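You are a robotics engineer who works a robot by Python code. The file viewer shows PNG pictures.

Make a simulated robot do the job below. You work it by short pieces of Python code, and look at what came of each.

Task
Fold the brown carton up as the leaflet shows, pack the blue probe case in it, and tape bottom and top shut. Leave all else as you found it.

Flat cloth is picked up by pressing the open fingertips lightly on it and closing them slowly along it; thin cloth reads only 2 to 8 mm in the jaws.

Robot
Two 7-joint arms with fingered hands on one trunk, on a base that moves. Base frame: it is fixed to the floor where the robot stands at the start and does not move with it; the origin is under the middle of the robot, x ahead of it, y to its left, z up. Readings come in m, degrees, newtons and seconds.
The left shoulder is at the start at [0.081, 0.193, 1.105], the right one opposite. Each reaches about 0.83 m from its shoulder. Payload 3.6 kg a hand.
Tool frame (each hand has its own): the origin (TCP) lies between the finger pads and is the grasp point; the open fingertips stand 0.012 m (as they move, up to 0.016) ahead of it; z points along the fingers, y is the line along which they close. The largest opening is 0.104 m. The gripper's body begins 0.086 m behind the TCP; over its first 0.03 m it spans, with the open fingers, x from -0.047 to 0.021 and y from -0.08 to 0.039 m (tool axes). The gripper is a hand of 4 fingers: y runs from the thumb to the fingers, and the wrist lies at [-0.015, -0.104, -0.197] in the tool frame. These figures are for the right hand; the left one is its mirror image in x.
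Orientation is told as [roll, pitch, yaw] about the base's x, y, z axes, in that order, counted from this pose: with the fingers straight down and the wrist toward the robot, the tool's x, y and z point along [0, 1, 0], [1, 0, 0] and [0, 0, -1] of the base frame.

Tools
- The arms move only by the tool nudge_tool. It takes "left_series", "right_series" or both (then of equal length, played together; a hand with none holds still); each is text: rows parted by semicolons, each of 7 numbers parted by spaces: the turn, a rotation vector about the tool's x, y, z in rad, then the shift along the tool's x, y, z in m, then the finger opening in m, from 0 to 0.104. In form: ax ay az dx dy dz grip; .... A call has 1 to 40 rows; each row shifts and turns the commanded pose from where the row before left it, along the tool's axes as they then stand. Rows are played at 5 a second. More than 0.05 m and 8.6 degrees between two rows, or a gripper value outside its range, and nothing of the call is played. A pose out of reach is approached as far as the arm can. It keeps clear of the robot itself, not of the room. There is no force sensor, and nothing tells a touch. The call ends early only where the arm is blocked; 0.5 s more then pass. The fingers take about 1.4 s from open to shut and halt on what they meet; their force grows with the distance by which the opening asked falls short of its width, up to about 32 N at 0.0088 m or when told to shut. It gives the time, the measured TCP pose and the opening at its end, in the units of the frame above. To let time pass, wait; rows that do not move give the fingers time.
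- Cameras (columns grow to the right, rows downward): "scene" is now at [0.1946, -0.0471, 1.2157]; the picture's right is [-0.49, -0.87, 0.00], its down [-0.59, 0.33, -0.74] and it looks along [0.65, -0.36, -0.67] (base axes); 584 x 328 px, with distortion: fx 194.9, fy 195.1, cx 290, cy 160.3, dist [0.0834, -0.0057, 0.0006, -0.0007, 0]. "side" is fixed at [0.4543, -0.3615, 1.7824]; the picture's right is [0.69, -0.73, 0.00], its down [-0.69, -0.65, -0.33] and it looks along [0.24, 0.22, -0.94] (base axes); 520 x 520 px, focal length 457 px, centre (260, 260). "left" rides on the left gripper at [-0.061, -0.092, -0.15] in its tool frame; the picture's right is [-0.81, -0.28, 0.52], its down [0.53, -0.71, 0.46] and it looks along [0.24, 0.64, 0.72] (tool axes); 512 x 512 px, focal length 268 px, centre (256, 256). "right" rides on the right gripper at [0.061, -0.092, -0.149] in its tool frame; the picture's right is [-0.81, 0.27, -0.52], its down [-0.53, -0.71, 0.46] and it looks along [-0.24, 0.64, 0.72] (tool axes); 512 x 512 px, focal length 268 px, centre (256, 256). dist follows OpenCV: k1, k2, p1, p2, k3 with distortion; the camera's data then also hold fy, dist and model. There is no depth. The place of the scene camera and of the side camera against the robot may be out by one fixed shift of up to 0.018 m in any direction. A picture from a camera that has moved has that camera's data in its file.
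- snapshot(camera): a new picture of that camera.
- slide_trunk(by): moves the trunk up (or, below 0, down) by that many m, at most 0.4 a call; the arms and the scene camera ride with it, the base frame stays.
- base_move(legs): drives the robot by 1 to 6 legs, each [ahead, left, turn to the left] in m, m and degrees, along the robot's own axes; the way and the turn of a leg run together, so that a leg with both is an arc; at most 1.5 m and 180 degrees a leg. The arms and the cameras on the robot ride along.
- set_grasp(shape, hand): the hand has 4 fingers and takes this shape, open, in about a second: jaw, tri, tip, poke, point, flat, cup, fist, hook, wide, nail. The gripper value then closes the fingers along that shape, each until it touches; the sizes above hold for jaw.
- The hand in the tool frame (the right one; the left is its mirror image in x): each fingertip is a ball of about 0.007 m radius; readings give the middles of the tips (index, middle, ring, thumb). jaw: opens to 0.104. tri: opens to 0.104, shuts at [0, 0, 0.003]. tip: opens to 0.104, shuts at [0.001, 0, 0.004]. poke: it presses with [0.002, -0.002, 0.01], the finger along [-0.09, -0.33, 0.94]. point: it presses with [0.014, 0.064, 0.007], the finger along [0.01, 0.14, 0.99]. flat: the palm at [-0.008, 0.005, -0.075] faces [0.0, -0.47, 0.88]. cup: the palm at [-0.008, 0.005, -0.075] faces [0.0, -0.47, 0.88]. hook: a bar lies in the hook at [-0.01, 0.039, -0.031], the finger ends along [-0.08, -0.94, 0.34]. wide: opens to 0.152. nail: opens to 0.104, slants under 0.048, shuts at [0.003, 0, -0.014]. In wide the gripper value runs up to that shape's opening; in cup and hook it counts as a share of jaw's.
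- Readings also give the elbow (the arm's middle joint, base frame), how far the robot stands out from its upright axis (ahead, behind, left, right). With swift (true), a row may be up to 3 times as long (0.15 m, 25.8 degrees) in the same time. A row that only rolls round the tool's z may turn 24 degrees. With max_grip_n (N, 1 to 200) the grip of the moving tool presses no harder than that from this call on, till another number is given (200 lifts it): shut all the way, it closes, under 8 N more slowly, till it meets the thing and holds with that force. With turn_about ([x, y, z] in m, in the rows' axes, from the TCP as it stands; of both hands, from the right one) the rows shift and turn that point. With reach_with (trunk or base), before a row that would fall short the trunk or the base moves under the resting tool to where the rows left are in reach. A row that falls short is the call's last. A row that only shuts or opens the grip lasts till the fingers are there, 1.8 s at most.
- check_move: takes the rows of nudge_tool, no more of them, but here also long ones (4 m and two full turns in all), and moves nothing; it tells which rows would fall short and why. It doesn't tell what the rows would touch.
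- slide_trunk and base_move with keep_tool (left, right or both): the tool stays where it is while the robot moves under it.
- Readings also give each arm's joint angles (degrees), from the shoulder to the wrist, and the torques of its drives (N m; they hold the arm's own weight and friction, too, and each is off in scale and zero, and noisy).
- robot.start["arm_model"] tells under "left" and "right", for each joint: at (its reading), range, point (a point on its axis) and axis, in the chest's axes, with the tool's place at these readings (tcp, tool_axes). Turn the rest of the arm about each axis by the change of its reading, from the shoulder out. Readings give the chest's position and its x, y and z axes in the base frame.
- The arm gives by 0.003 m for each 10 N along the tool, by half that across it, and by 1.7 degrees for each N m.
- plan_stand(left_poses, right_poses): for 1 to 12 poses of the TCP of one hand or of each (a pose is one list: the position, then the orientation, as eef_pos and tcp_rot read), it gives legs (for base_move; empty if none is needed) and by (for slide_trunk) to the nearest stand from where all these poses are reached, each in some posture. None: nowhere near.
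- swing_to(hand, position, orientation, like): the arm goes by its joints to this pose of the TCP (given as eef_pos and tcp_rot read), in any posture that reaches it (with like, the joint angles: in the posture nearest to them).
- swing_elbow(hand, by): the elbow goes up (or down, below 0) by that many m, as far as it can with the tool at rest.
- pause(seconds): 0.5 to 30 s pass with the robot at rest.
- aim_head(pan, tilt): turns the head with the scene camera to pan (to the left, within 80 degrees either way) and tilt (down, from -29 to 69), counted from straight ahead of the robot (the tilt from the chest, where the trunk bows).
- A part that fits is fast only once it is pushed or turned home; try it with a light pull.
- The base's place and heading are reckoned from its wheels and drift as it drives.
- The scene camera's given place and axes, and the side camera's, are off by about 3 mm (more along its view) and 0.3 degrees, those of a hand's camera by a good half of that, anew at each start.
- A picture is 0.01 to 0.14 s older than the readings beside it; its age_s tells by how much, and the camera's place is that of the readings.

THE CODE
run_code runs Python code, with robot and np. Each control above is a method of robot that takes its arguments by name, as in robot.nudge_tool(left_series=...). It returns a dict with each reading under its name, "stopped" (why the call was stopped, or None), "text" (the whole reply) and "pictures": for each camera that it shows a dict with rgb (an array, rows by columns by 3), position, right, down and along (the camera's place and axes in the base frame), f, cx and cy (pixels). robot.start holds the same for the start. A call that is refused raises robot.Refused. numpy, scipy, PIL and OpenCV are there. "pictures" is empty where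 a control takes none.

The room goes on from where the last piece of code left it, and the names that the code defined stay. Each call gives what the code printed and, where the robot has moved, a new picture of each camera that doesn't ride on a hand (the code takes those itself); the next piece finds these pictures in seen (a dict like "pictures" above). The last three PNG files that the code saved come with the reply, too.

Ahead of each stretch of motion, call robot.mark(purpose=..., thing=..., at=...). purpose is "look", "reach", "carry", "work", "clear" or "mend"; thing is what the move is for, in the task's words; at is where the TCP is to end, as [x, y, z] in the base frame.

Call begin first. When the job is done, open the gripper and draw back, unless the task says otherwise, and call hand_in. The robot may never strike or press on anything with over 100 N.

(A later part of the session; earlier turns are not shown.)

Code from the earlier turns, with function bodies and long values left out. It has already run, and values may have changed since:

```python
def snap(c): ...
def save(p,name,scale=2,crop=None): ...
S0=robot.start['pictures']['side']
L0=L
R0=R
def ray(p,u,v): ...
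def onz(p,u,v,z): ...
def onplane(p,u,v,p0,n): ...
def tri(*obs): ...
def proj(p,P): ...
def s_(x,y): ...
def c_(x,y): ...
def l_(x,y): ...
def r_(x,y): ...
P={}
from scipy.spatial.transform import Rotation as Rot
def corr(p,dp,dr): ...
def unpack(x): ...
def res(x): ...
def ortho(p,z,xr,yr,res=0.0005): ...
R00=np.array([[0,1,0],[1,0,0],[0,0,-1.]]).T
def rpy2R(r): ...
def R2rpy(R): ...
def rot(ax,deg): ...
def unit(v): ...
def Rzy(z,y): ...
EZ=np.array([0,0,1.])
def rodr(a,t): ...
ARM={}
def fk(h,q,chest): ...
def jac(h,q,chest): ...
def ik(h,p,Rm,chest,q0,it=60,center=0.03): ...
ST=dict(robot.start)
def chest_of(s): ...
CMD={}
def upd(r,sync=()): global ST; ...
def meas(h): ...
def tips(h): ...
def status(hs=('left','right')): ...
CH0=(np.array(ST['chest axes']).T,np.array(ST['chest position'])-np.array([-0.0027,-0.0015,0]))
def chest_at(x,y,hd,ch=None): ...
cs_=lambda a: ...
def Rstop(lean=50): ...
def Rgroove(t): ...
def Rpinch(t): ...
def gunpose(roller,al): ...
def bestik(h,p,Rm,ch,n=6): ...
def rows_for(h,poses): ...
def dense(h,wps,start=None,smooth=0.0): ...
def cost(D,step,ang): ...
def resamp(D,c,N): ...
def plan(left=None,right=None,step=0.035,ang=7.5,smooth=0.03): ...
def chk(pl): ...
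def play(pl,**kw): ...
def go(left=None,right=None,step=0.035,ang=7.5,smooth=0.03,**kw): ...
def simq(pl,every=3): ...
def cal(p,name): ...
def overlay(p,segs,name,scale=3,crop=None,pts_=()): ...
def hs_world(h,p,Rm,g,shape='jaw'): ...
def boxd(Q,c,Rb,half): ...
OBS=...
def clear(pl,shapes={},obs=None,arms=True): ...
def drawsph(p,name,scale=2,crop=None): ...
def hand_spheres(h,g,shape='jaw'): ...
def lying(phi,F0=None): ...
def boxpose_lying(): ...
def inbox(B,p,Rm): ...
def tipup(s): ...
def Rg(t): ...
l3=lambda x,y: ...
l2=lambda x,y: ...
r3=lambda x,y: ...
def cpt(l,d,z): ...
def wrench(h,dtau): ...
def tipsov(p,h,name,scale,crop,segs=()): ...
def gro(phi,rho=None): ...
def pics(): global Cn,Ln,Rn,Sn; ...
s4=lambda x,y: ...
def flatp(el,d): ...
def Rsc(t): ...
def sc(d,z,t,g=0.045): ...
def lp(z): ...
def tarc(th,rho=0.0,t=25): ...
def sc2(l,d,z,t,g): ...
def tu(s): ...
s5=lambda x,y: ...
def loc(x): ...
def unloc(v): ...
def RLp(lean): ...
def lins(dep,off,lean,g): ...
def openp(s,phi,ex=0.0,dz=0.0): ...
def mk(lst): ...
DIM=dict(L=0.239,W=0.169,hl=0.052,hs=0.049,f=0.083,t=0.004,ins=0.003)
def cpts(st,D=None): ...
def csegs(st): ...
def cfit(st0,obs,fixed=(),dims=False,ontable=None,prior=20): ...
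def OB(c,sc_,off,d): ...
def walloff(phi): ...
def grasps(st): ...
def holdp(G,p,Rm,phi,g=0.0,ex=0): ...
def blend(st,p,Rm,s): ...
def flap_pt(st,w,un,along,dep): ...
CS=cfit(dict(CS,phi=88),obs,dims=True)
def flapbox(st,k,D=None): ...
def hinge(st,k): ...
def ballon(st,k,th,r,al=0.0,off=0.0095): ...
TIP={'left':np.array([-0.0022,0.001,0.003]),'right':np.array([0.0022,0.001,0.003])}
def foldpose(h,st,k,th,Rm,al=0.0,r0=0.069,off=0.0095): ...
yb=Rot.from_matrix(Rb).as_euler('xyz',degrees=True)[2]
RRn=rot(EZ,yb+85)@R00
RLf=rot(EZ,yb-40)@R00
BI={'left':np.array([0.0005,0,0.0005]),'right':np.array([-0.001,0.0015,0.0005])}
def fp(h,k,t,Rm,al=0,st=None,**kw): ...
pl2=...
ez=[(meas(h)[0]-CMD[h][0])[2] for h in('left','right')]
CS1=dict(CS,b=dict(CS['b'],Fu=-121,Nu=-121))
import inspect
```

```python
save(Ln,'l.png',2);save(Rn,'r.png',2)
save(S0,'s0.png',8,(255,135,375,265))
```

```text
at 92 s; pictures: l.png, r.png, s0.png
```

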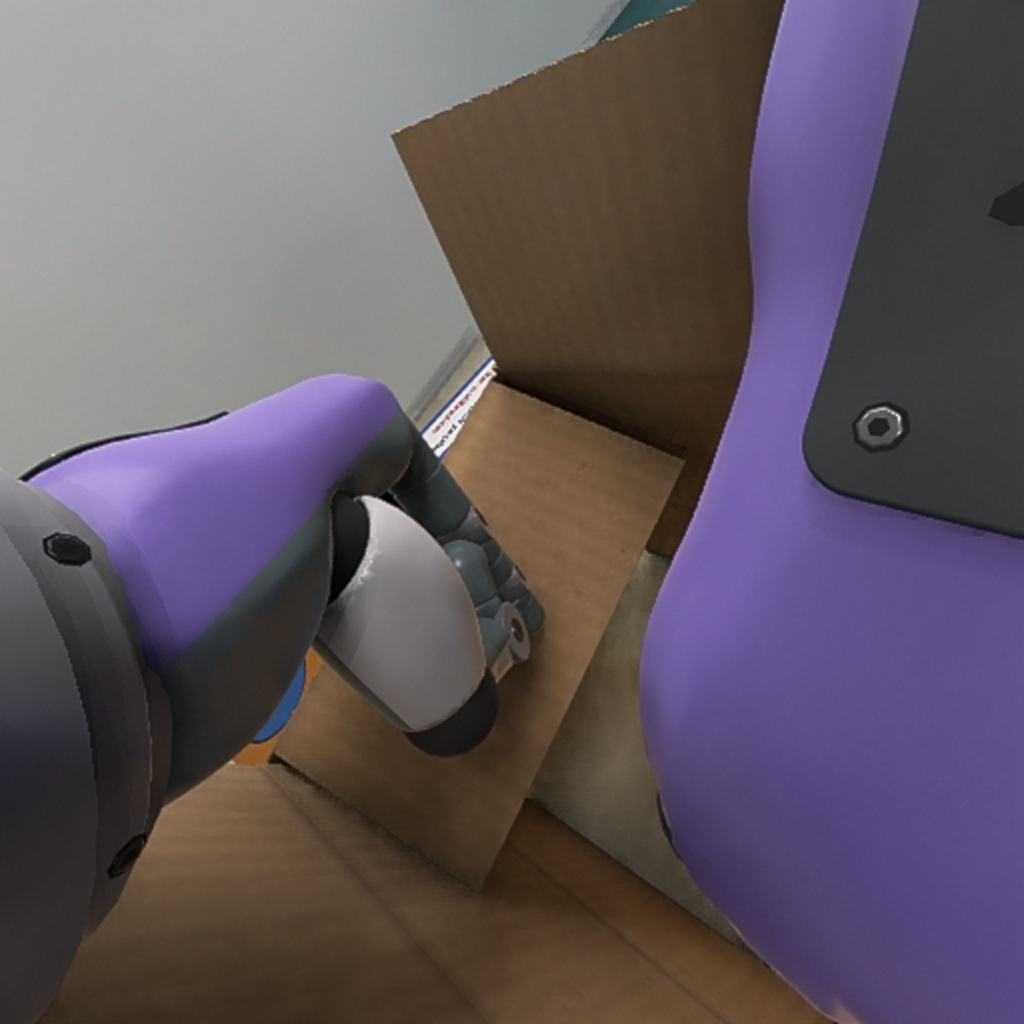

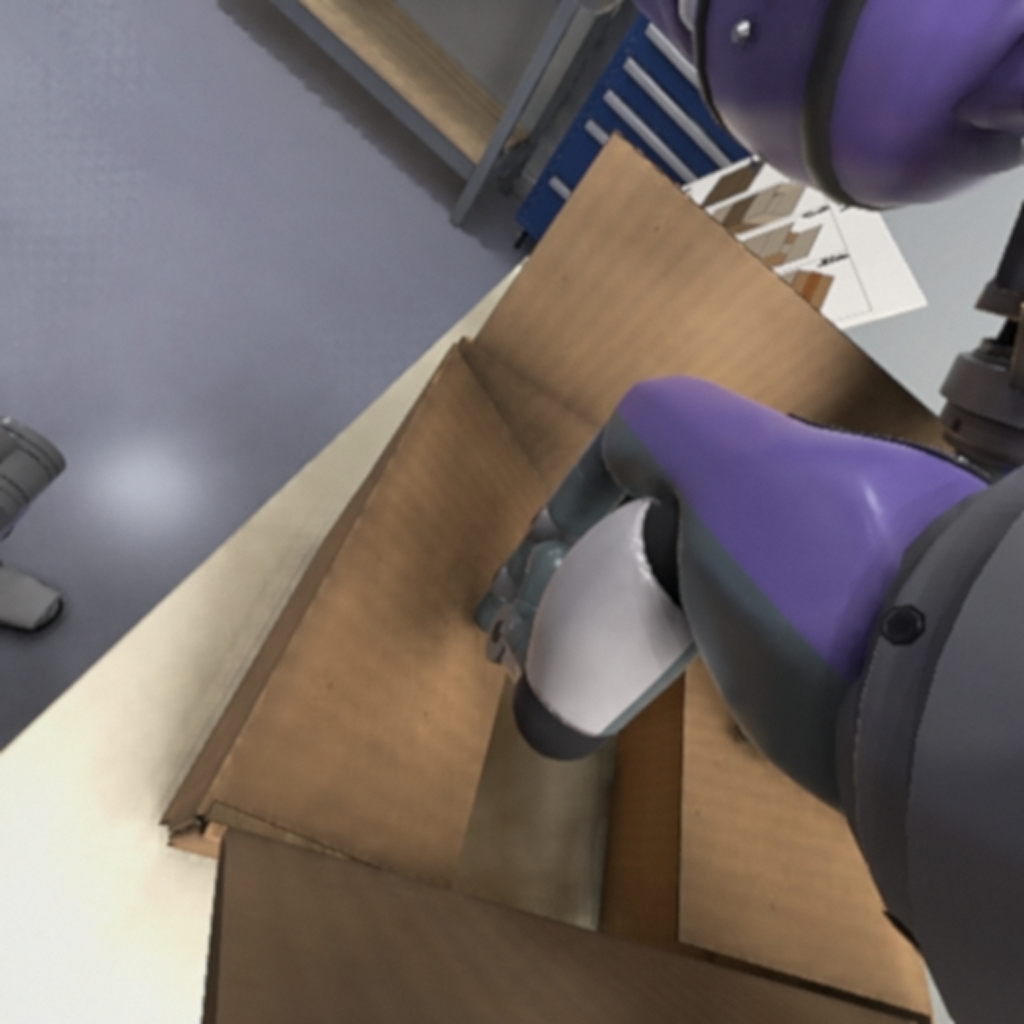

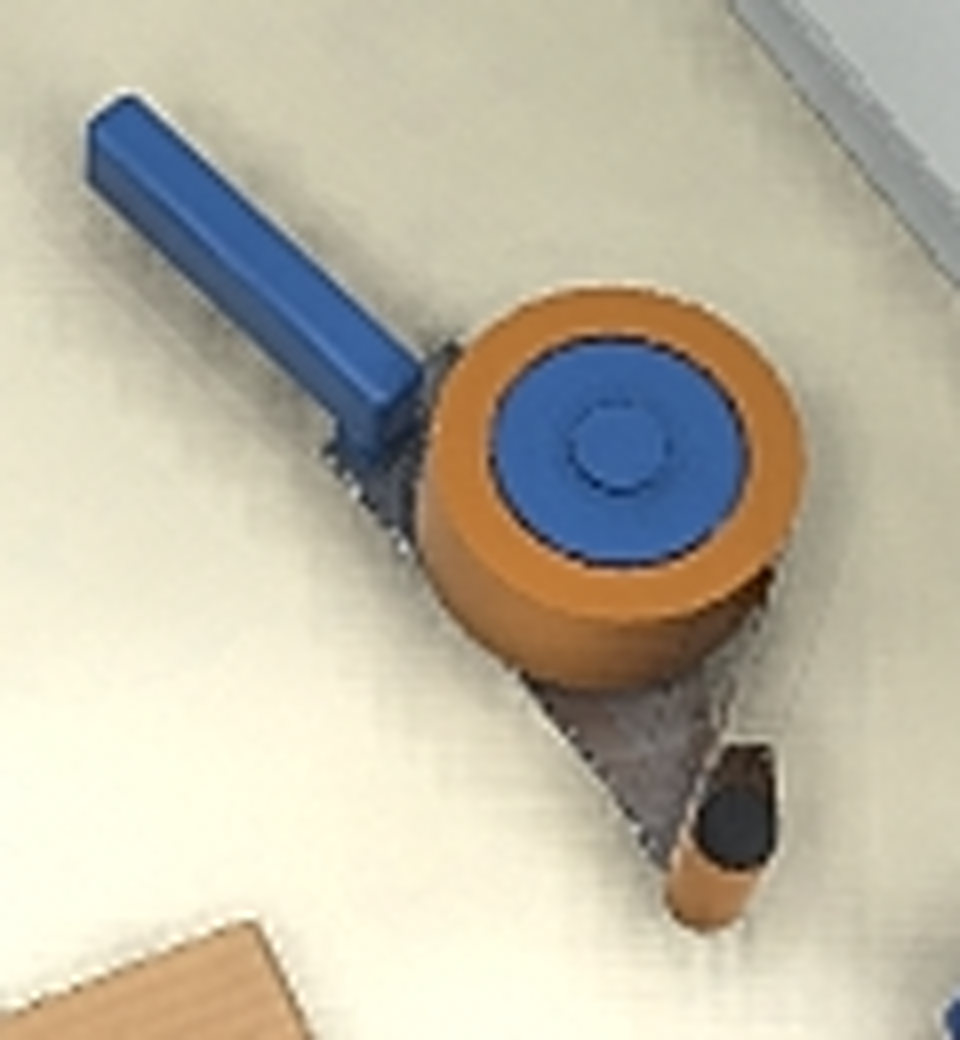

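```python
print(CH0, ARM['right']['rng'], ARM['left']['rng'])
bx=CS['R'][:,0];by=CS['R'][:,1]
def Rlong(h,yaw,tilt):
    s=1 if h=='right' else -1
    return rot(bx,s*tilt)@rot(EZ,yb+s*yaw)@R00
ch=chest_of(ST)
for h,k in (('left','Lu'),('right','Ru')):
  for yaw in (30,45,60,75,90):
    for tilt in (15,25,35):
        Rm=Rlong(h,yaw,tilt);q=np.array(ST[h+'_joint angles']);out=[];cl=[]
        for t in ((-20 if h=='right' else -5),20,45,70,90):
            p,_,_=foldpose(h,CS,k,t,Rm)
            q,e,m,pt=ik(h,p,Rm,ch,q,40);out.append('%.3f/%2.0f'%(e,m))
            st=dict(CS);st['b']=dict(CS['b']);st['b'][k]=-t
            c,r=hs_world(h,p,Rm,0,'poke');dd=boxd(c,*flapbox(st,k))-r;cl.append(np.sort(dd)[1])
        mid=((c-CS['p'])@by*(1 if h=='left' else -1)-r).min()
        print(h,yaw,tilt,out,np.round(cl,3),'mid %.3f'%mid,np.round(q))
```

```text
(array([[ 0.9252,  0.    ,  0.3795],
       [ 0.    ,  1.    ,  0.0001],
       [-0.3795, -0.0001,  0.9252]]), array([0.0399, 0.0011, 1.2366])) [[ -66.  170.]
 [ -23.  147.]
 [-147.  147.]
 [   2.  144.]
 [-164.  164.]
 [-115.  115.]
 [-172.  172.]] [[ -66.  170.]
 [ -23.  147.]
 [-147.  147.]
 [   2.  144.]
 [-164.  164.]
 [-115.  115.]
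 [-172.  172.]]
left 30 15 ['0.000/26', '0.000/27', '0.000/29', '0.000/31', '0.000/32'] [-0.002  0.002  0.009  0.016  0.019] mid 0.012 [ 83.  36. -69. 112.  46. -61.  51.]
left 30 25 ['0.000/26', '0.000/27', '0.000/28', '0.000/30', '0.000/31'] [-0.002  0.005  0.012  0.017  0.019] mid 0.018 [ 72.  38. -59. 113.  46. -53.  47.]
left 30 35 ['0.000/27', '0.000/27', '0.000/29', '0.000/31', '0.000/32'] [0.001 0.008 0.014 0.018 0.018] mid 0.019 [ 62.  38. -50. 112.  49. -45.  41.]
left 45 15 ['0.000/31', '0.000/32', '0.000/33', '0.000/35', '0.000/36'] [-0.003  0.     0.008  0.016  0.019] mid 0.006 [ 80.  36. -64. 108.  57. -55.  27.]
left 45 25 ['0.000/31', '0.000/32', '0.000/33', '0.000/34', '0.000/36'] [-0.002  0.003  0.011  0.017  0.02 ] mid 0.014 [ 70.  38. -55. 108.  60. -47.  21.]
left 45 35 ['0.000/33', '0.000/33', '0.000/34', '0.000/36', '0.000/37'] [-0.     0.006  0.014  0.019  0.02 ] mid 0.018 [ 60.  37. -47. 107.  68. -40.  11.]
left 60 15 ['0.000/37', '0.000/37', '0.000/39', '0.000/40', '0.000/41'] [-0.003 -0.     0.007  0.015  0.02 ] mid 0.002 [ 78.  35. -60. 103.  71. -53.   1.]
left 60 25 ['0.000/38', '0.000/38', '0.000/39', '0.000/40', '0.000/42'] [-0.001  0.002  0.01   0.018  0.021] mid 0.009 [ 68.  35. -50. 102.  76. -49.  -8.]
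left 60 35 ['0.000/40', '0.000/39', '0.000/40', '0.000/42', '0.000/44'] [-0.     0.005  0.013  0.019  0.022] mid 0.017 [ 56.  31. -37. 100.  83. -48. -20.]
left 75 15 ['0.000/44', '0.000/45', '0.000/46', '0.000/47', '0.000/48'] [-0.002 -0.     0.006  0.015  0.021] mid -0.001 [ 77.  32. -56.  96.  84. -58. -24.]
left 75 25 ['0.000/45', '0.000/45', '0.000/46', '0.000/47', '0.000/49'] [-0.001  0.002  0.01   0.018  0.022] mid 0.007 [ 66.  30. -43.  95.  88. -57. -33.]
left 75 35 ['0.000/47', '0.000/47', '0.000/48', '0.000/49', '0.000/49'] [0.    0.005 0.013 0.02  0.023] mid 0.015 [ 57.  26. -31.  93.  92. -59. -43.]
left 90 15 ['0.000/43', '0.000/44', '0.000/46', '0.000/48', '0.000/49'] [-0.002 -0.     0.006  0.015  0.021] mid -0.002 [ 78.  29. -53.  88.  94. -66. -45.]
left 90 25 ['0.000/44', '0.000/45', '0.000/46', '0.000/48', '0.000/49'] [-0.001  0.002  0.01   0.018  0.022] mid 0.006 [ 69.  27. -42.  87.  96. -66. -53.]
left 90 35 ['0.000/43', '0.000/43', '0.000/45', '0.000/46', '0.000/46'] [0.001 0.005 0.013 0.02  0.023] mid 0.014 [ 61.  23. -31.  85.  99. -68. -62.]
right 30 15 ['0.000/33', '0.000/31', '0.000/30', '0.000/31', '0.000/31'] [-0.002  0.002  0.009  0.016  0.019] mid 0.012 [ 80.  50. -63. 113.  63. -53.  30.]
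right 30 25 ['0.000/36', '0.000/33', '0.000/32', '0.000/32', '0.000/33'] [-0.002  0.005  0.012  0.017  0.019] mid 0.018 [ 72.  52. -58. 111.  70. -44.  24.]
right 30 35 ['0.000/40', '0.000/35', '0.000/34', '0.000/35', '0.000/36'] [-0.002  0.008  0.014  0.018  0.018] mid 0.019 [ 61.  51. -47. 108.  81. -39.  13.]
right 45 15 ['0.000/40', '0.000/37', '0.000/36', '0.000/36', '0.000/37'] [-0.003  0.     0.008  0.016  0.019] mid 0.006 [ 76.  48. -58. 107.  77. -52.   3.]
right 45 25 ['0.000/43', '0.000/39', '0.000/38', '0.000/38', '0.000/39'] [-0.003  0.003  0.011  0.017  0.02 ] mid 0.013 [ 64.  47. -45. 105.  85. -49.  -6.]
right 45 35 ['0.000/47', '0.000/42', '0.000/41', '0.000/42', '0.000/43'] [-0.003  0.006  0.014  0.019  0.02 ] mid 0.018 [ 51.  39. -27. 101.  89. -55. -17.]
right 60 15 ['0.000/47', '0.000/44', '0.000/43', '0.000/43', '0.000/44'] [-0.003 -0.     0.007  0.015  0.02 ] mid 0.002 [ 73.  44. -50. 100.  89. -58. -22.]
right 60 25 ['0.000/50', '0.000/46', '0.000/45', '0.000/46', '0.000/47'] [-0.003  0.002  0.01   0.018  0.021] mid 0.009 [ 61.  40. -35.  97.  93. -61. -30.]
right 60 35 ['0.000/48', '0.000/47', '0.000/48', '0.000/49', '0.000/50'] [-0.003  0.005  0.013  0.019  0.022] mid 0.017 [ 52.  33. -22.  93.  96. -65. -38.]
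right 75 15 ['0.000/43', '0.000/44', '0.000/45', '0.000/47', '0.000/48'] [-0.002 -0.     0.006  0.015  0.021] mid -0.001 [ 73.  40. -47.  92.  97. -67. -42.]
right 75 25 ['0.000/41', '0.000/41', '0.000/43', '0.000/44', '0.000/45'] [-0.003  0.002  0.01   0.018  0.022] mid 0.006 [ 63.  36. -34.  89. 100. -70. -50.]
right 75 35 ['0.000/36', '0.000/38', '0.000/39', '0.000/41', '0.000/41'] [-0.002  0.005  0.013  0.02   0.023] mid 0.015 [ 57.  31. -24.  85. 104. -74. -56.]
right 90 15 ['0.000/33', '0.000/35', '0.000/37', '0.000/39', '0.000/40'] [-0.001 -0.     0.006  0.015  0.021] mid -0.002 [ 77.  36. -49.  84. 104. -75. -60.]
right 90 25 ['0.000/30', '0.000/33', '0.000/35', '0.000/36', '0.000/37'] [-0.002  0.002  0.009  0.018  0.022] mid 0.005 [ 69.  34. -38.  81. 107. -78. -66.]
right 90 35 ['0.000/26', '0.000/30', '0.000/32', '0.000/33', '0.000/34'] [-0.002  0.005  0.013  0.02   0.023] mid 0.014 [ 63.  30. -28.  77. 110. -81. -73.]
at 92 s; pictures: none, as the robot has not moved
```

```python
RLl=Rlong('left',45,30);RRl=Rlong('right',58,30)
def slerp(A,B,s): return A@Rot.from_rotvec(s*Rot.from_matrix(A.T@B).as_rotvec()).as_matrix()
def cobs(st,ks=('Lu','Ru','Fu','Nu')):
    return {k:flapbox(st,k) for k in ks}
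stx=dict(CS);stx['b']=dict(CS['b'],Fu=-63,Nu=-63)
pL0=fp('left','Lu',-11,RLl,0,r0=0.071);pR0=fp('right','Ru',-27,RRl,0,r0=0.071)
print(pL0[0],pR0[0])
wl=[fp('left','Fu',95,RLf,-0.004),fp('left','Fu',70,RLf,-0.004),([0.655,-0.235,1.055],slerp(RLf,RLl,0.25),0),([0.625,-0.185,1.083],slerp(RLf,RLl,0.7),0),(pL0[0]+[0.003,0.006,0.035],RLl,0),pL0]
wr_=[fp('right','Nu',95,RRn,0.004),fp('right','Nu',70,RRn,0.004),([0.545,-0.29,1.055],slerp(RRn,RRl,0.25),0),([0.57,-0.35,1.08],slerp(RRn,RRl,0.7),0),(pR0[0]+[-0.003,-0.008,0.04],RRl,0),pR0]
pl=plan(wl,wr_,step=0.022,ang=6,smooth=0.016)
clear(pl,obs=dict(OBS,**cobs(stx,('Lu','Ru'))));chk(pl)
for h in pl:
    print(h,[ (np.round(p,3).tolist()) for p,_,_ in pl[h]])
```

```text
[ 0.6062 -0.1446  1.0354] [ 0.591  -0.3848  1.0262]
  clear ('left', 'Lu') 0.007 row 12 sphere 1
  clear ('right', 'Lu') 0.054 row 0 sphere 2
  clear ('right', 'Ru') 0.001 row 12 sphere 1
  clear ('l', 'r') 0.018 row 1 sphere (26, 22)
check 13 rows: every row is in reach
left fingertips at the last pose, as now bent (base frame): [[0.602, -0.144, 1.034], [0.611, -0.112, 1.071], [0.621, -0.097, 1.071], [0.6, -0.123, 1.071]]
right fingertips at the last pose, as now bent (base frame): [[0.59, -0.381, 1.024], [0.595, -0.415, 1.063], [0.606, -0.429, 1.064], [0.583, -0.404, 1.062]]
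left [[0.662, -0.258, 0.964], [0.662, -0.258, 0.984], [0.663, -0.254, 1.004], [0.66, -0.248, 1.022], [0.657, -0.241, 1.04], [0.652, -0.23, 1.056], [0.643, -0.216, 1.066], [0.634, -0.2, 1.074], [0.625, -0.184, 1.08], [0.618, -0.166, 1.078], [0.612, -0.148, 1.072], [0.608, -0.141, 1.055], [0.606, -0.145, 1.035]]
right [[0.536, -0.261, 0.965], [0.536, -0.261, 0.986], [0.536, -0.266, 1.006], [0.539, -0.275, 1.024], [0.543, -0.284, 1.043], [0.548, -0.297, 1.058], [0.555, -0.315, 1.065], [0.563, -0.333, 1.073], [0.571, -0.351, 1.078], [0.578, -0.37, 1.074], [0.586, -0.387, 1.066], [0.59, -0.389, 1.047], [0.591, -0.385, 1.026]]
at 92 s; pictures: scene, side
```

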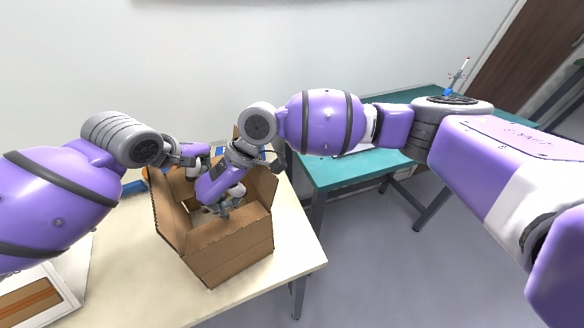

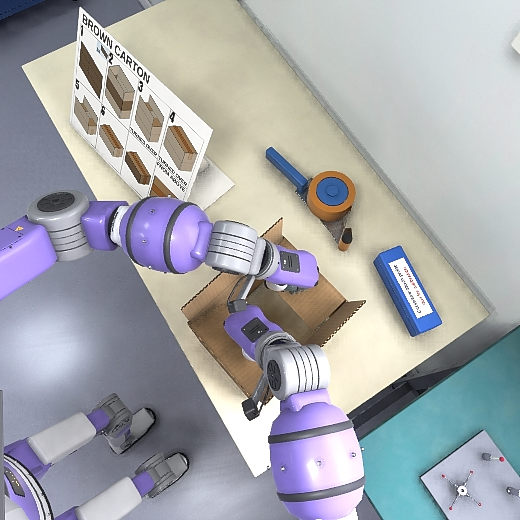

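```python
pR0=fp('right','Ru',-31,RRl,0,r0=0.073)
wr_=wr_[:4]+[(pR0[0]+[-0.003,-0.008,0.045],RRl,0),pR0]
pl=plan(wl,wr_,step=0.022,ang=6,smooth=0.016)
clear(pl,obs=dict(OBS,**cobs(stx,('Lu','Ru'))))
robot.mark(purpose='reach',thing='brown carton: long bottom flaps',at=[float(v) for v in pR0[0]])
play(pl);status();pics()
overlay(Sn,csegs(stx),'s.png',4,(150,180,380,410))
overlay(Ln,csegs(stx),'l.png',2);overlay(Rn,csegs(stx),'r.png',2)
```

```text
clear ('left', 'Lu') 0.007 row 12 sphere 1
  clear ('right', 'Lu') 0.054 row 0 sphere 2
  clear ('right', 'Ru') 0.006 row 12 sphere 1
  clear ('l', 'r') 0.017 row 1 sphere (26, 22)
left pos [ 0.6054 -0.1439  1.0355] rpy [-22.1 -20.7 -43.4] err mm [-0.8  0.7  0.1] deg [ 0.1 -0.1  0.3] gap 0.0001
   q [61.2, 47.1, -35.1, 113.2, 78.0, -52.4, 8.3] tau [12.21, 3.72, 4.84, 4.1, 0.34, 0.62, 0.04]
right pos [ 0.5918 -0.3891  1.0267] rpy [ 17.1 -25.   51.2] err mm [1.  0.7 1.7] deg [-0.   0.1 -0.2] gap 0.0001
   q [80.6, 62.2, -60.7, 91.1, 131.7, -52.8, -49.8] tau [14.57, 7.02, 9.38, 1.26, 0.78, 0.42, 0.17]
t 95.1 base [0.1039, -0.1593, -5.8] chest [0.1383, -0.1647, 1.2346] [0.9198, -0.0955, -0.3806]
at 95 s; pictures: scene, side, s.png, l.png, r.png
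```

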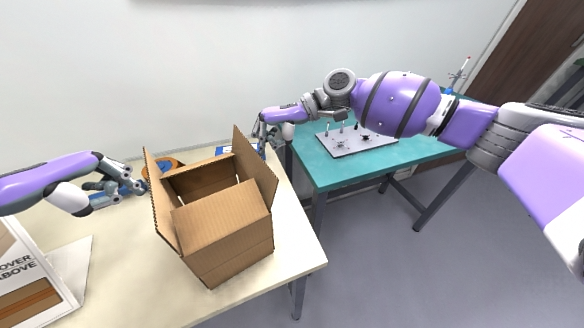

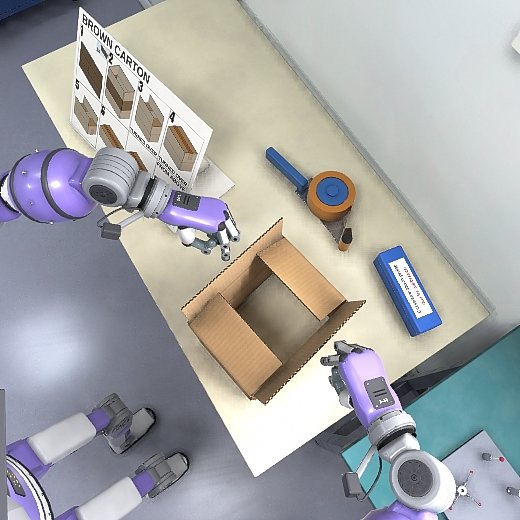

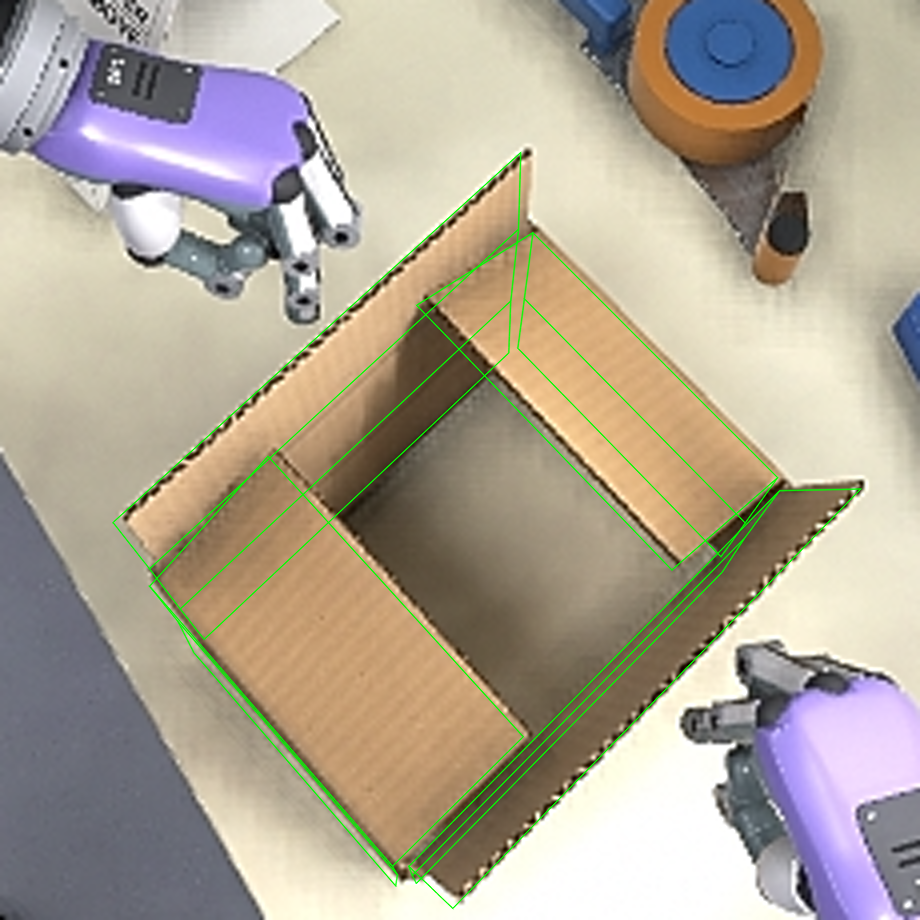

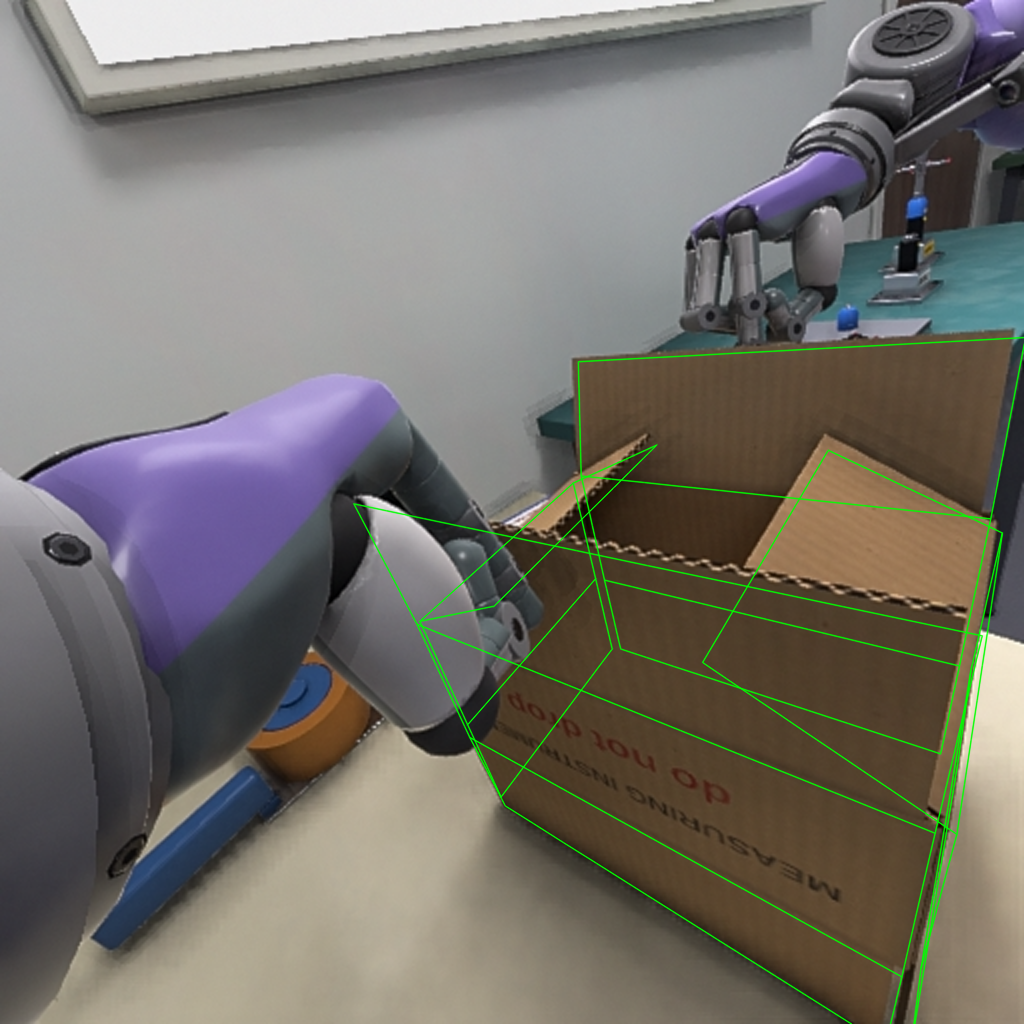

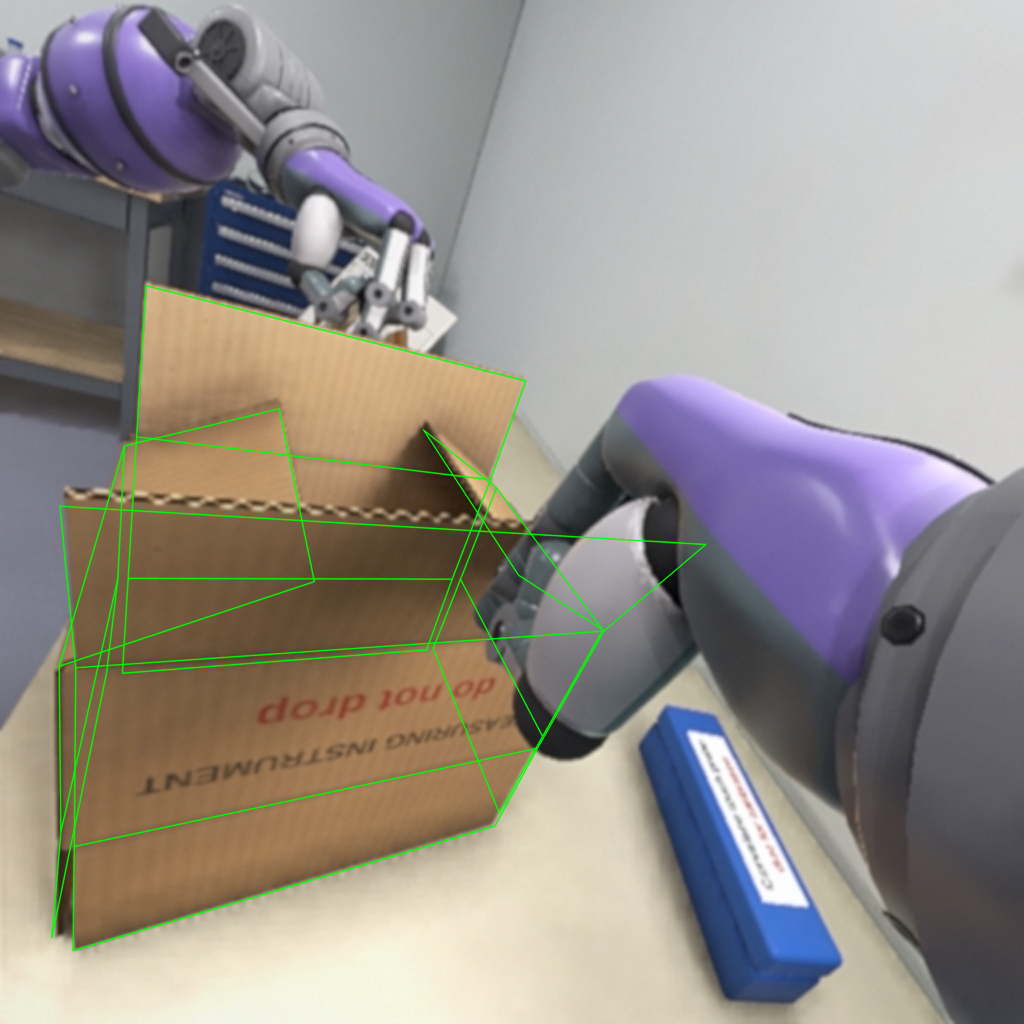

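```python
obs=OB(Sn,4,(150,180),dict(Lu0=(529,150),Lu1=(122,516),Ru1=(865,484),Ru0=(462,900),Fu1=(425,297),Fu0=(679,564),Nu0=(277,448),Nu1=(528,737)))\
+OB(Ln,2,(0,0),dict(Ru1=(573,359),Ru0=(1012,330),Fu0=(649,434),Nu1=(827,435),Lu1=(967,607)))\
+OB(Rn,2,(0,0),dict(Lu1=(146,283),Lu0=(528,379),Ru0=(65,490),Nu0=(279,401),Fu1=(425,423),Rd0=(76,949),Rd1=(495,827)))
CS=cfit(stx,obs,dims=True,ontable=0.9154)
Lfold,Rfold,Sfold,Cfold=Ln,Rn,Sn,Cn
```

```text
p [ 0.5996 -0.2567  0.916 ] loc [-0.0008  0.0033  0.916 ] rpy [ 0.   0.2 -2.5] phi 87.9 {'Ru': 16.7, 'Rd': -0.3, 'Fu': -59.4, 'Fd': -0.2, 'Lu': 1.6, 'Ld': -1.8, 'Nu': -59.2, 'Nd': 2.6}
res px [('Nu0', 2.0), ('Ru0', 2.7), ('Lu1', 2.9), ('Lu1', 3.1), ('Ru0', 6.1), ('Nu0', 2.1), ('Fu1', 2.6)] rms 2.07 lowest 0.7792
{'L': np.float64(0.23914879509994388), 'W': np.float64(0.16894832104220572), 'hl': np.float64(0.05161307665689372), 'hs': np.float64(0.047405253789703616), 'f': np.float64(0.08473453819420364), 't': 0.004, 'ins': 0.003}
at 95 s; pictures: none, as the robot has not moved
```

```python
def r0f(t): return 0.073-0.004*np.clip(t/40,0,1)
tsR=[-22,-12,-3]+list(np.arange(5,91,8.5));tsL=[-9,-6,-3]+list(np.arange(5,91,8.5))
wl=[fp('left','Lu',t,RLl,0,r0=r0f(t)) for t in tsL];wr_=[fp('right','Ru',t,RRl,0,r0=r0f(t)) for t in tsR]
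pl={'left':wl,'right':wr_}
print(tsL[-1],wl[-1][0],wr_[-1][0])
clear(pl)
if chk(pl):
    robot.mark(purpose='work',thing='brown carton: fold long bottom flaps',at=[float(v) for v in wr_[-1][0]])
    play(pl);status();pics()
    stx=dict(CS);stx['b']=dict(CS['b'],Fu=-90,Nu=-90,Lu=-90,Ru=-90)
    overlay(Sn,csegs(stx),'s.png',4,(150,180,380,410))
    overlay(Ln,csegs(stx),'l.png',2);overlay(Rn,csegs(stx),'r.png',2)
```

```text
90.0 [ 0.6045 -0.227   0.9775] [ 0.5977 -0.2878  0.9776]
  clear ('l', 'r') 0.033 row 13 sphere (2, 2)
check 14 rows: every row is in reach
left fingertips at the last pose, as now bent (base frame): [[0.603, -0.229, 0.976], [0.609, -0.194, 1.013], [0.619, -0.179, 1.014], [0.599, -0.206, 1.014]]
right fingertips at the last pose, as now bent (base frame): [[0.597, -0.284, 0.976], [0.602, -0.318, 1.014], [0.613, -0.332, 1.015], [0.59, -0.307, 1.013]]
STOPPED stopped in row 9 (left hand): the arm was blocked; the commanded pose is now the measured one
t: 97.3
left_eef_pos: [0.6174, -0.172, 1.0392]
left_tcp_rot: [-20.9, -20.5, -43.8]
left_finger_gap: 0.0001
left_shape: poke
left_fingertips: [[-0.004, -0.0092, -0.0008], [0.0087, -0.0037, -0.0468], [0.0249, -0.0066, -0.0549], [-0.0065, -0.0049, -0.04]]
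left_joint angles: [65.6, 42.0, -38.8, 110.7, 72.7, -53.9, 11.7]
left_joint torques: [11.46, -5.8, 1.48, 8.71, 2.32, 2.73, 0.72]
left_elbow: [0.3765, 0.201, 1.0679]
right_eef_pos: [0.6037, -0.3447, 1.0403]
right_tcp_rot: [16.0, -24.9, 50.9]
right_finger_gap: 0.0001
right_shape: poke
right_fingertips: [[0.0032, -0.0091, -0.0009], [-0.0088, -0.0038, -0.0467], [-0.0245, -0.0068, -0.0547], [0.006, -0.0042, -0.0416]]
right_joint angles: [84.7, 58.6, -63.8, 95.4, 124.9, -47.1, -40.5]
right_joint torques: [13.6, -8.92, 8.16, 6.8, 3.55, 1.09, 0.74]
right_elbow: [0.2781, -0.6278, 1.1518]
left joints allow a turn about the tool's z of: [170.0, -150.0]
right joints allow a turn about the tool's z of: [190.0, -140.0]
trunk travel left (down, up): [-0.458, 0.078]
robot x, y, heading: [0.1038, -0.1593, -5.8]
stands out: [0.574, 0.26, 0.466, 0.518]
chest position: [0.1366, -0.1652, 1.2354]
chest axes: [[0.9202, -0.0956, -0.3797], [0.1033, 0.9946, 0.0001], [0.3776, -0.0393, 0.9251]]
head pan, tilt: [-29.2, 42.3]
stopped in row 9 (left hand): the arm was blocked; the commanded pose is now the measured one
STOPPED stopped in row 9 (left hand): the arm was blocked; the commanded pose is now the measured one
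left pos [ 0.6174 -0.172   1.0392] rpy [-20.9 -20.5 -43.8] err mm [0. 0. 0.] deg [0. 0. 0.] gap 0.0001
   q [65.6, 42.0, -38.8, 110.7, 72.7, -53.9, 11.7] tau [11.46, -5.8, 1.48, 8.71, 2.32, 2.73, 0.72]
right pos [ 0.6037 -0.3447  1.0403] rpy [ 16.  -24.9  50.9] err mm [0. 0. 0.] deg [0. 0. 0.] gap 0.0001
   q [84.7, 58.6, -63.8, 95.4, 124.9, -47.1, -40.5] tau [13.6, -8.92, 8.16, 6.8, 3.55, 1.09, 0.74]
t 97.3 base [0.1038, -0.1593, -5.8] chest [0.1366, -0.1652, 1.2354] [0.9202, -0.0956, -0.3797]
at 97 s; pictures: scene, side, s.png, l.png, r.png
```

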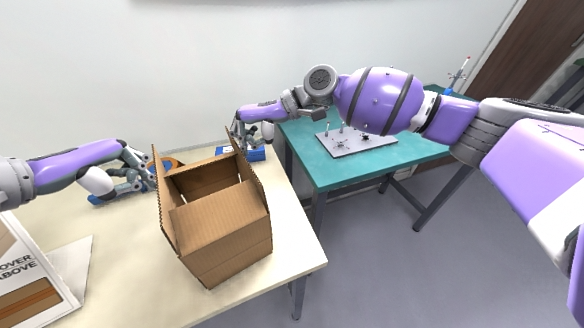

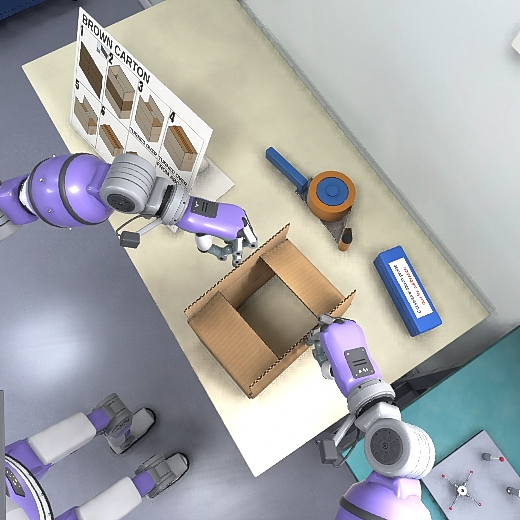

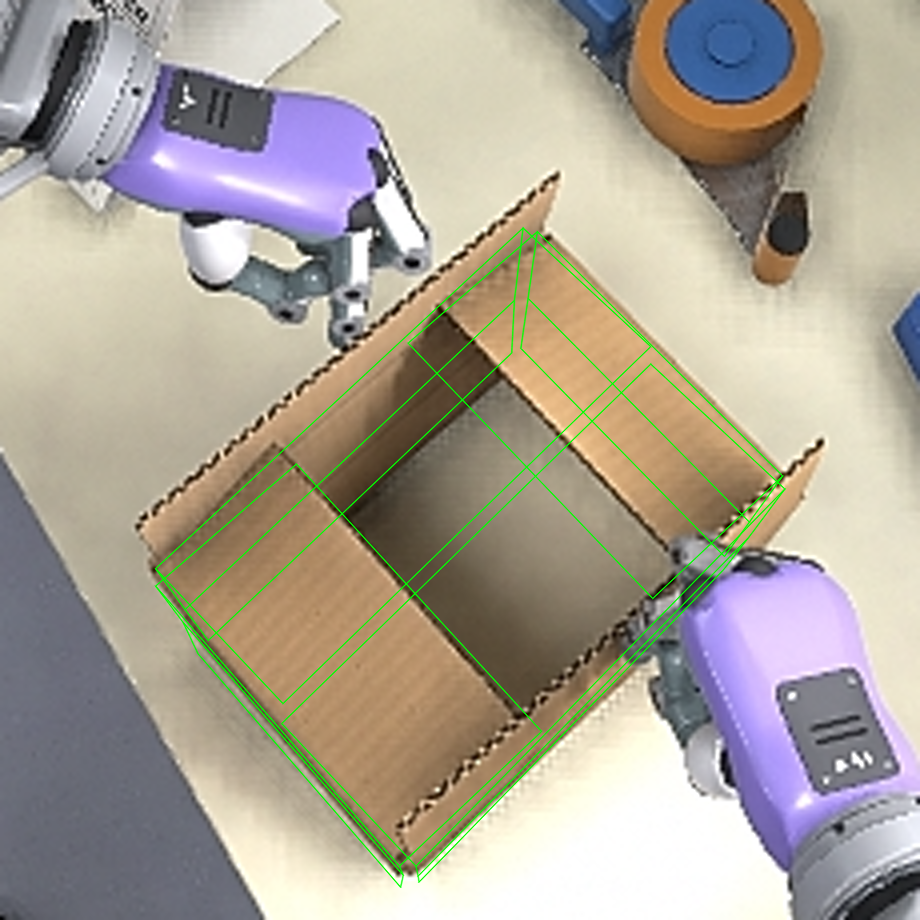

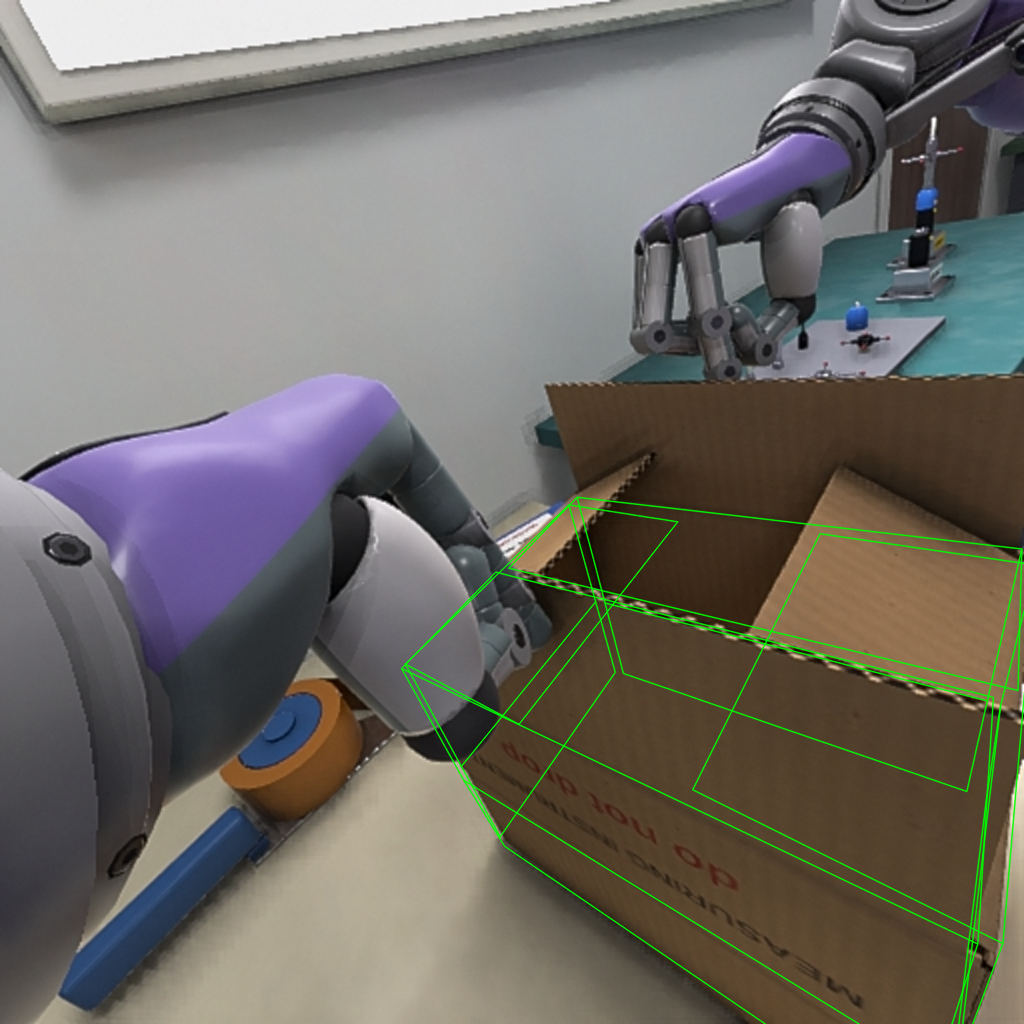

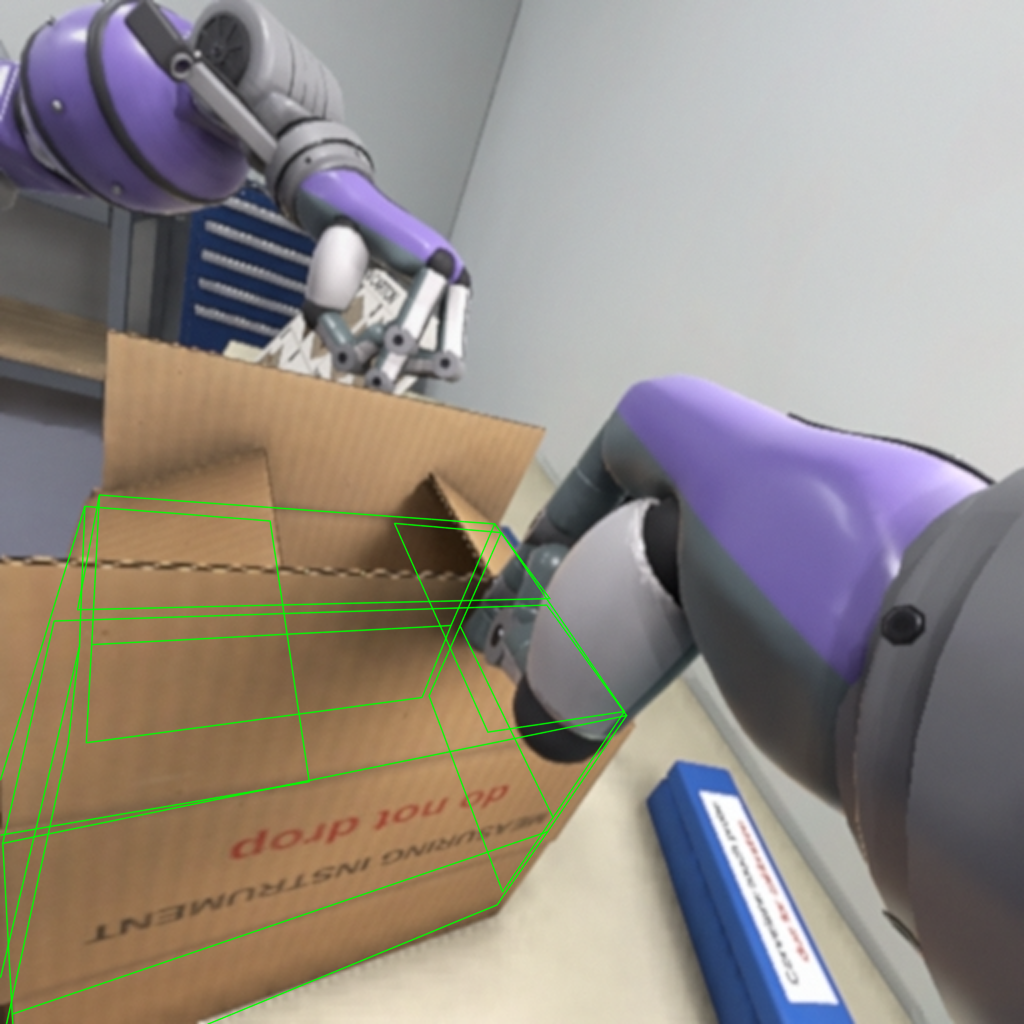

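```python
print('force L',wrench('left',np.array(ST['left_joint torques'])-[12.21, 3.72, 4.84, 4.1, 0.34, 0.62, 0.04]).round(1))
print('force R',wrench('right',np.array(ST['right_joint torques'])-[14.57, 7.02, 9.38, 1.26, 0.78, 0.42, 0.17]).round(1))
RLh=rot(EZ,yb-10)@R00
bx=CS['R'][:,0];by=CS['R'][:,1]
def bpt(a,l,z,st=None):
    st=st or CS;p=st['p']+a*st['R'][:,0]+l*st['R'][:,1];return np.array([p[0],p[1],z])
pR0=fp('right','Ru',-23,RRl,0,r0=0.073)
wl=[(CMD['left'][0]+[-0.004,0.02,0.002],RLl,0),(bpt(0.005,0.105,1.085),slerp(RLl,RLh,0.4),0),(bpt(0,0.07,1.095),slerp(RLl,RLh,0.75),0)]
wr_=[(CMD['right'][0]+[-0.005,-0.02,-0.003],RRl,0),pR0,pR0,pR0]
a=plan(left=wl,step=0.02,ang=6,smooth=0.01)['left'];b=plan(right=wr_,step=0.016,smooth=0.005)['right']
b=b+[b[-1]]*(len(a)-len(b));pl={'left':a,'right':b}
print(len(a),len(b),[p.round(3) for p,_,_ in a])
clear(pl)
if chk(pl):
    robot.mark(purpose='mend',thing='brown carton: ease off the jammed long flaps',at=[float(v) for v in a[-1][0]])
    play(pl);status();pics()
    overlay(Sn,csegs(CS),'s.png',4,(150,180,380,410))
    overlay(Ln,csegs(CS),'l.png',2);overlay(Rn,csegs(CS),'r.png',2)
```

```text
force L [ 3.9 21.6  1.9  0.3  0.5 -0.9]
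force R [-20.2 -26.3   3.8  -0.7  -1.9  -3. ]
7 7 [array([ 0.614, -0.154,  1.043]), array([ 0.612, -0.152,  1.055]), array([ 0.611, -0.152,  1.069]), array([ 0.609, -0.152,  1.082]), array([ 0.607, -0.162,  1.088]), array([ 0.605, -0.174,  1.091]), array([ 0.603, -0.187,  1.095])]
check 7 rows: every row is in reach
left fingertips at the last pose, as now bent (base frame): [[0.591, -0.194, 1.095], [0.599, -0.177, 1.139], [0.602, -0.16, 1.145], [0.593, -0.192, 1.134]]
right fingertips at the last pose, as now bent (base frame): [[0.584, -0.379, 1.028], [0.597, -0.405, 1.066], [0.608, -0.419, 1.068], [0.584, -0.394, 1.065]]
left pos [ 0.6018 -0.1937  1.0948] rpy [ -7.1  -4.3 -21. ] err mm [-0.8 -7.  -0.2] deg [-0.7 -0.1  0. ] gap 0.0001
   q [87.7, 28.5, -50.7, 117.5, 47.8, -95.0, 54.4] tau [14.26, -0.89, 4.92, 3.03, -0.38, 0.41, 0.16]
right pos [ 0.5924 -0.3716  1.0307] rpy [ 17.2 -25.4  51.4] err mm [-1.3 11.4 -0.8] deg [ 0.3 -0.1  0. ] gap 0.0001
   q [80.6, 61.2, -60.4, 93.2, 129.8, -51.0, -47.2] tau [13.54, 6.62, 9.89, 1.32, 0.85, 0.46, 0.1]
t 99.3 base [0.1038, -0.1593, -5.8] chest [0.1365, -0.1647, 1.2355] [0.9204, -0.0957, -0.3791]
at 99 s; pictures: scene, side, s.png, l.png, r.png
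```

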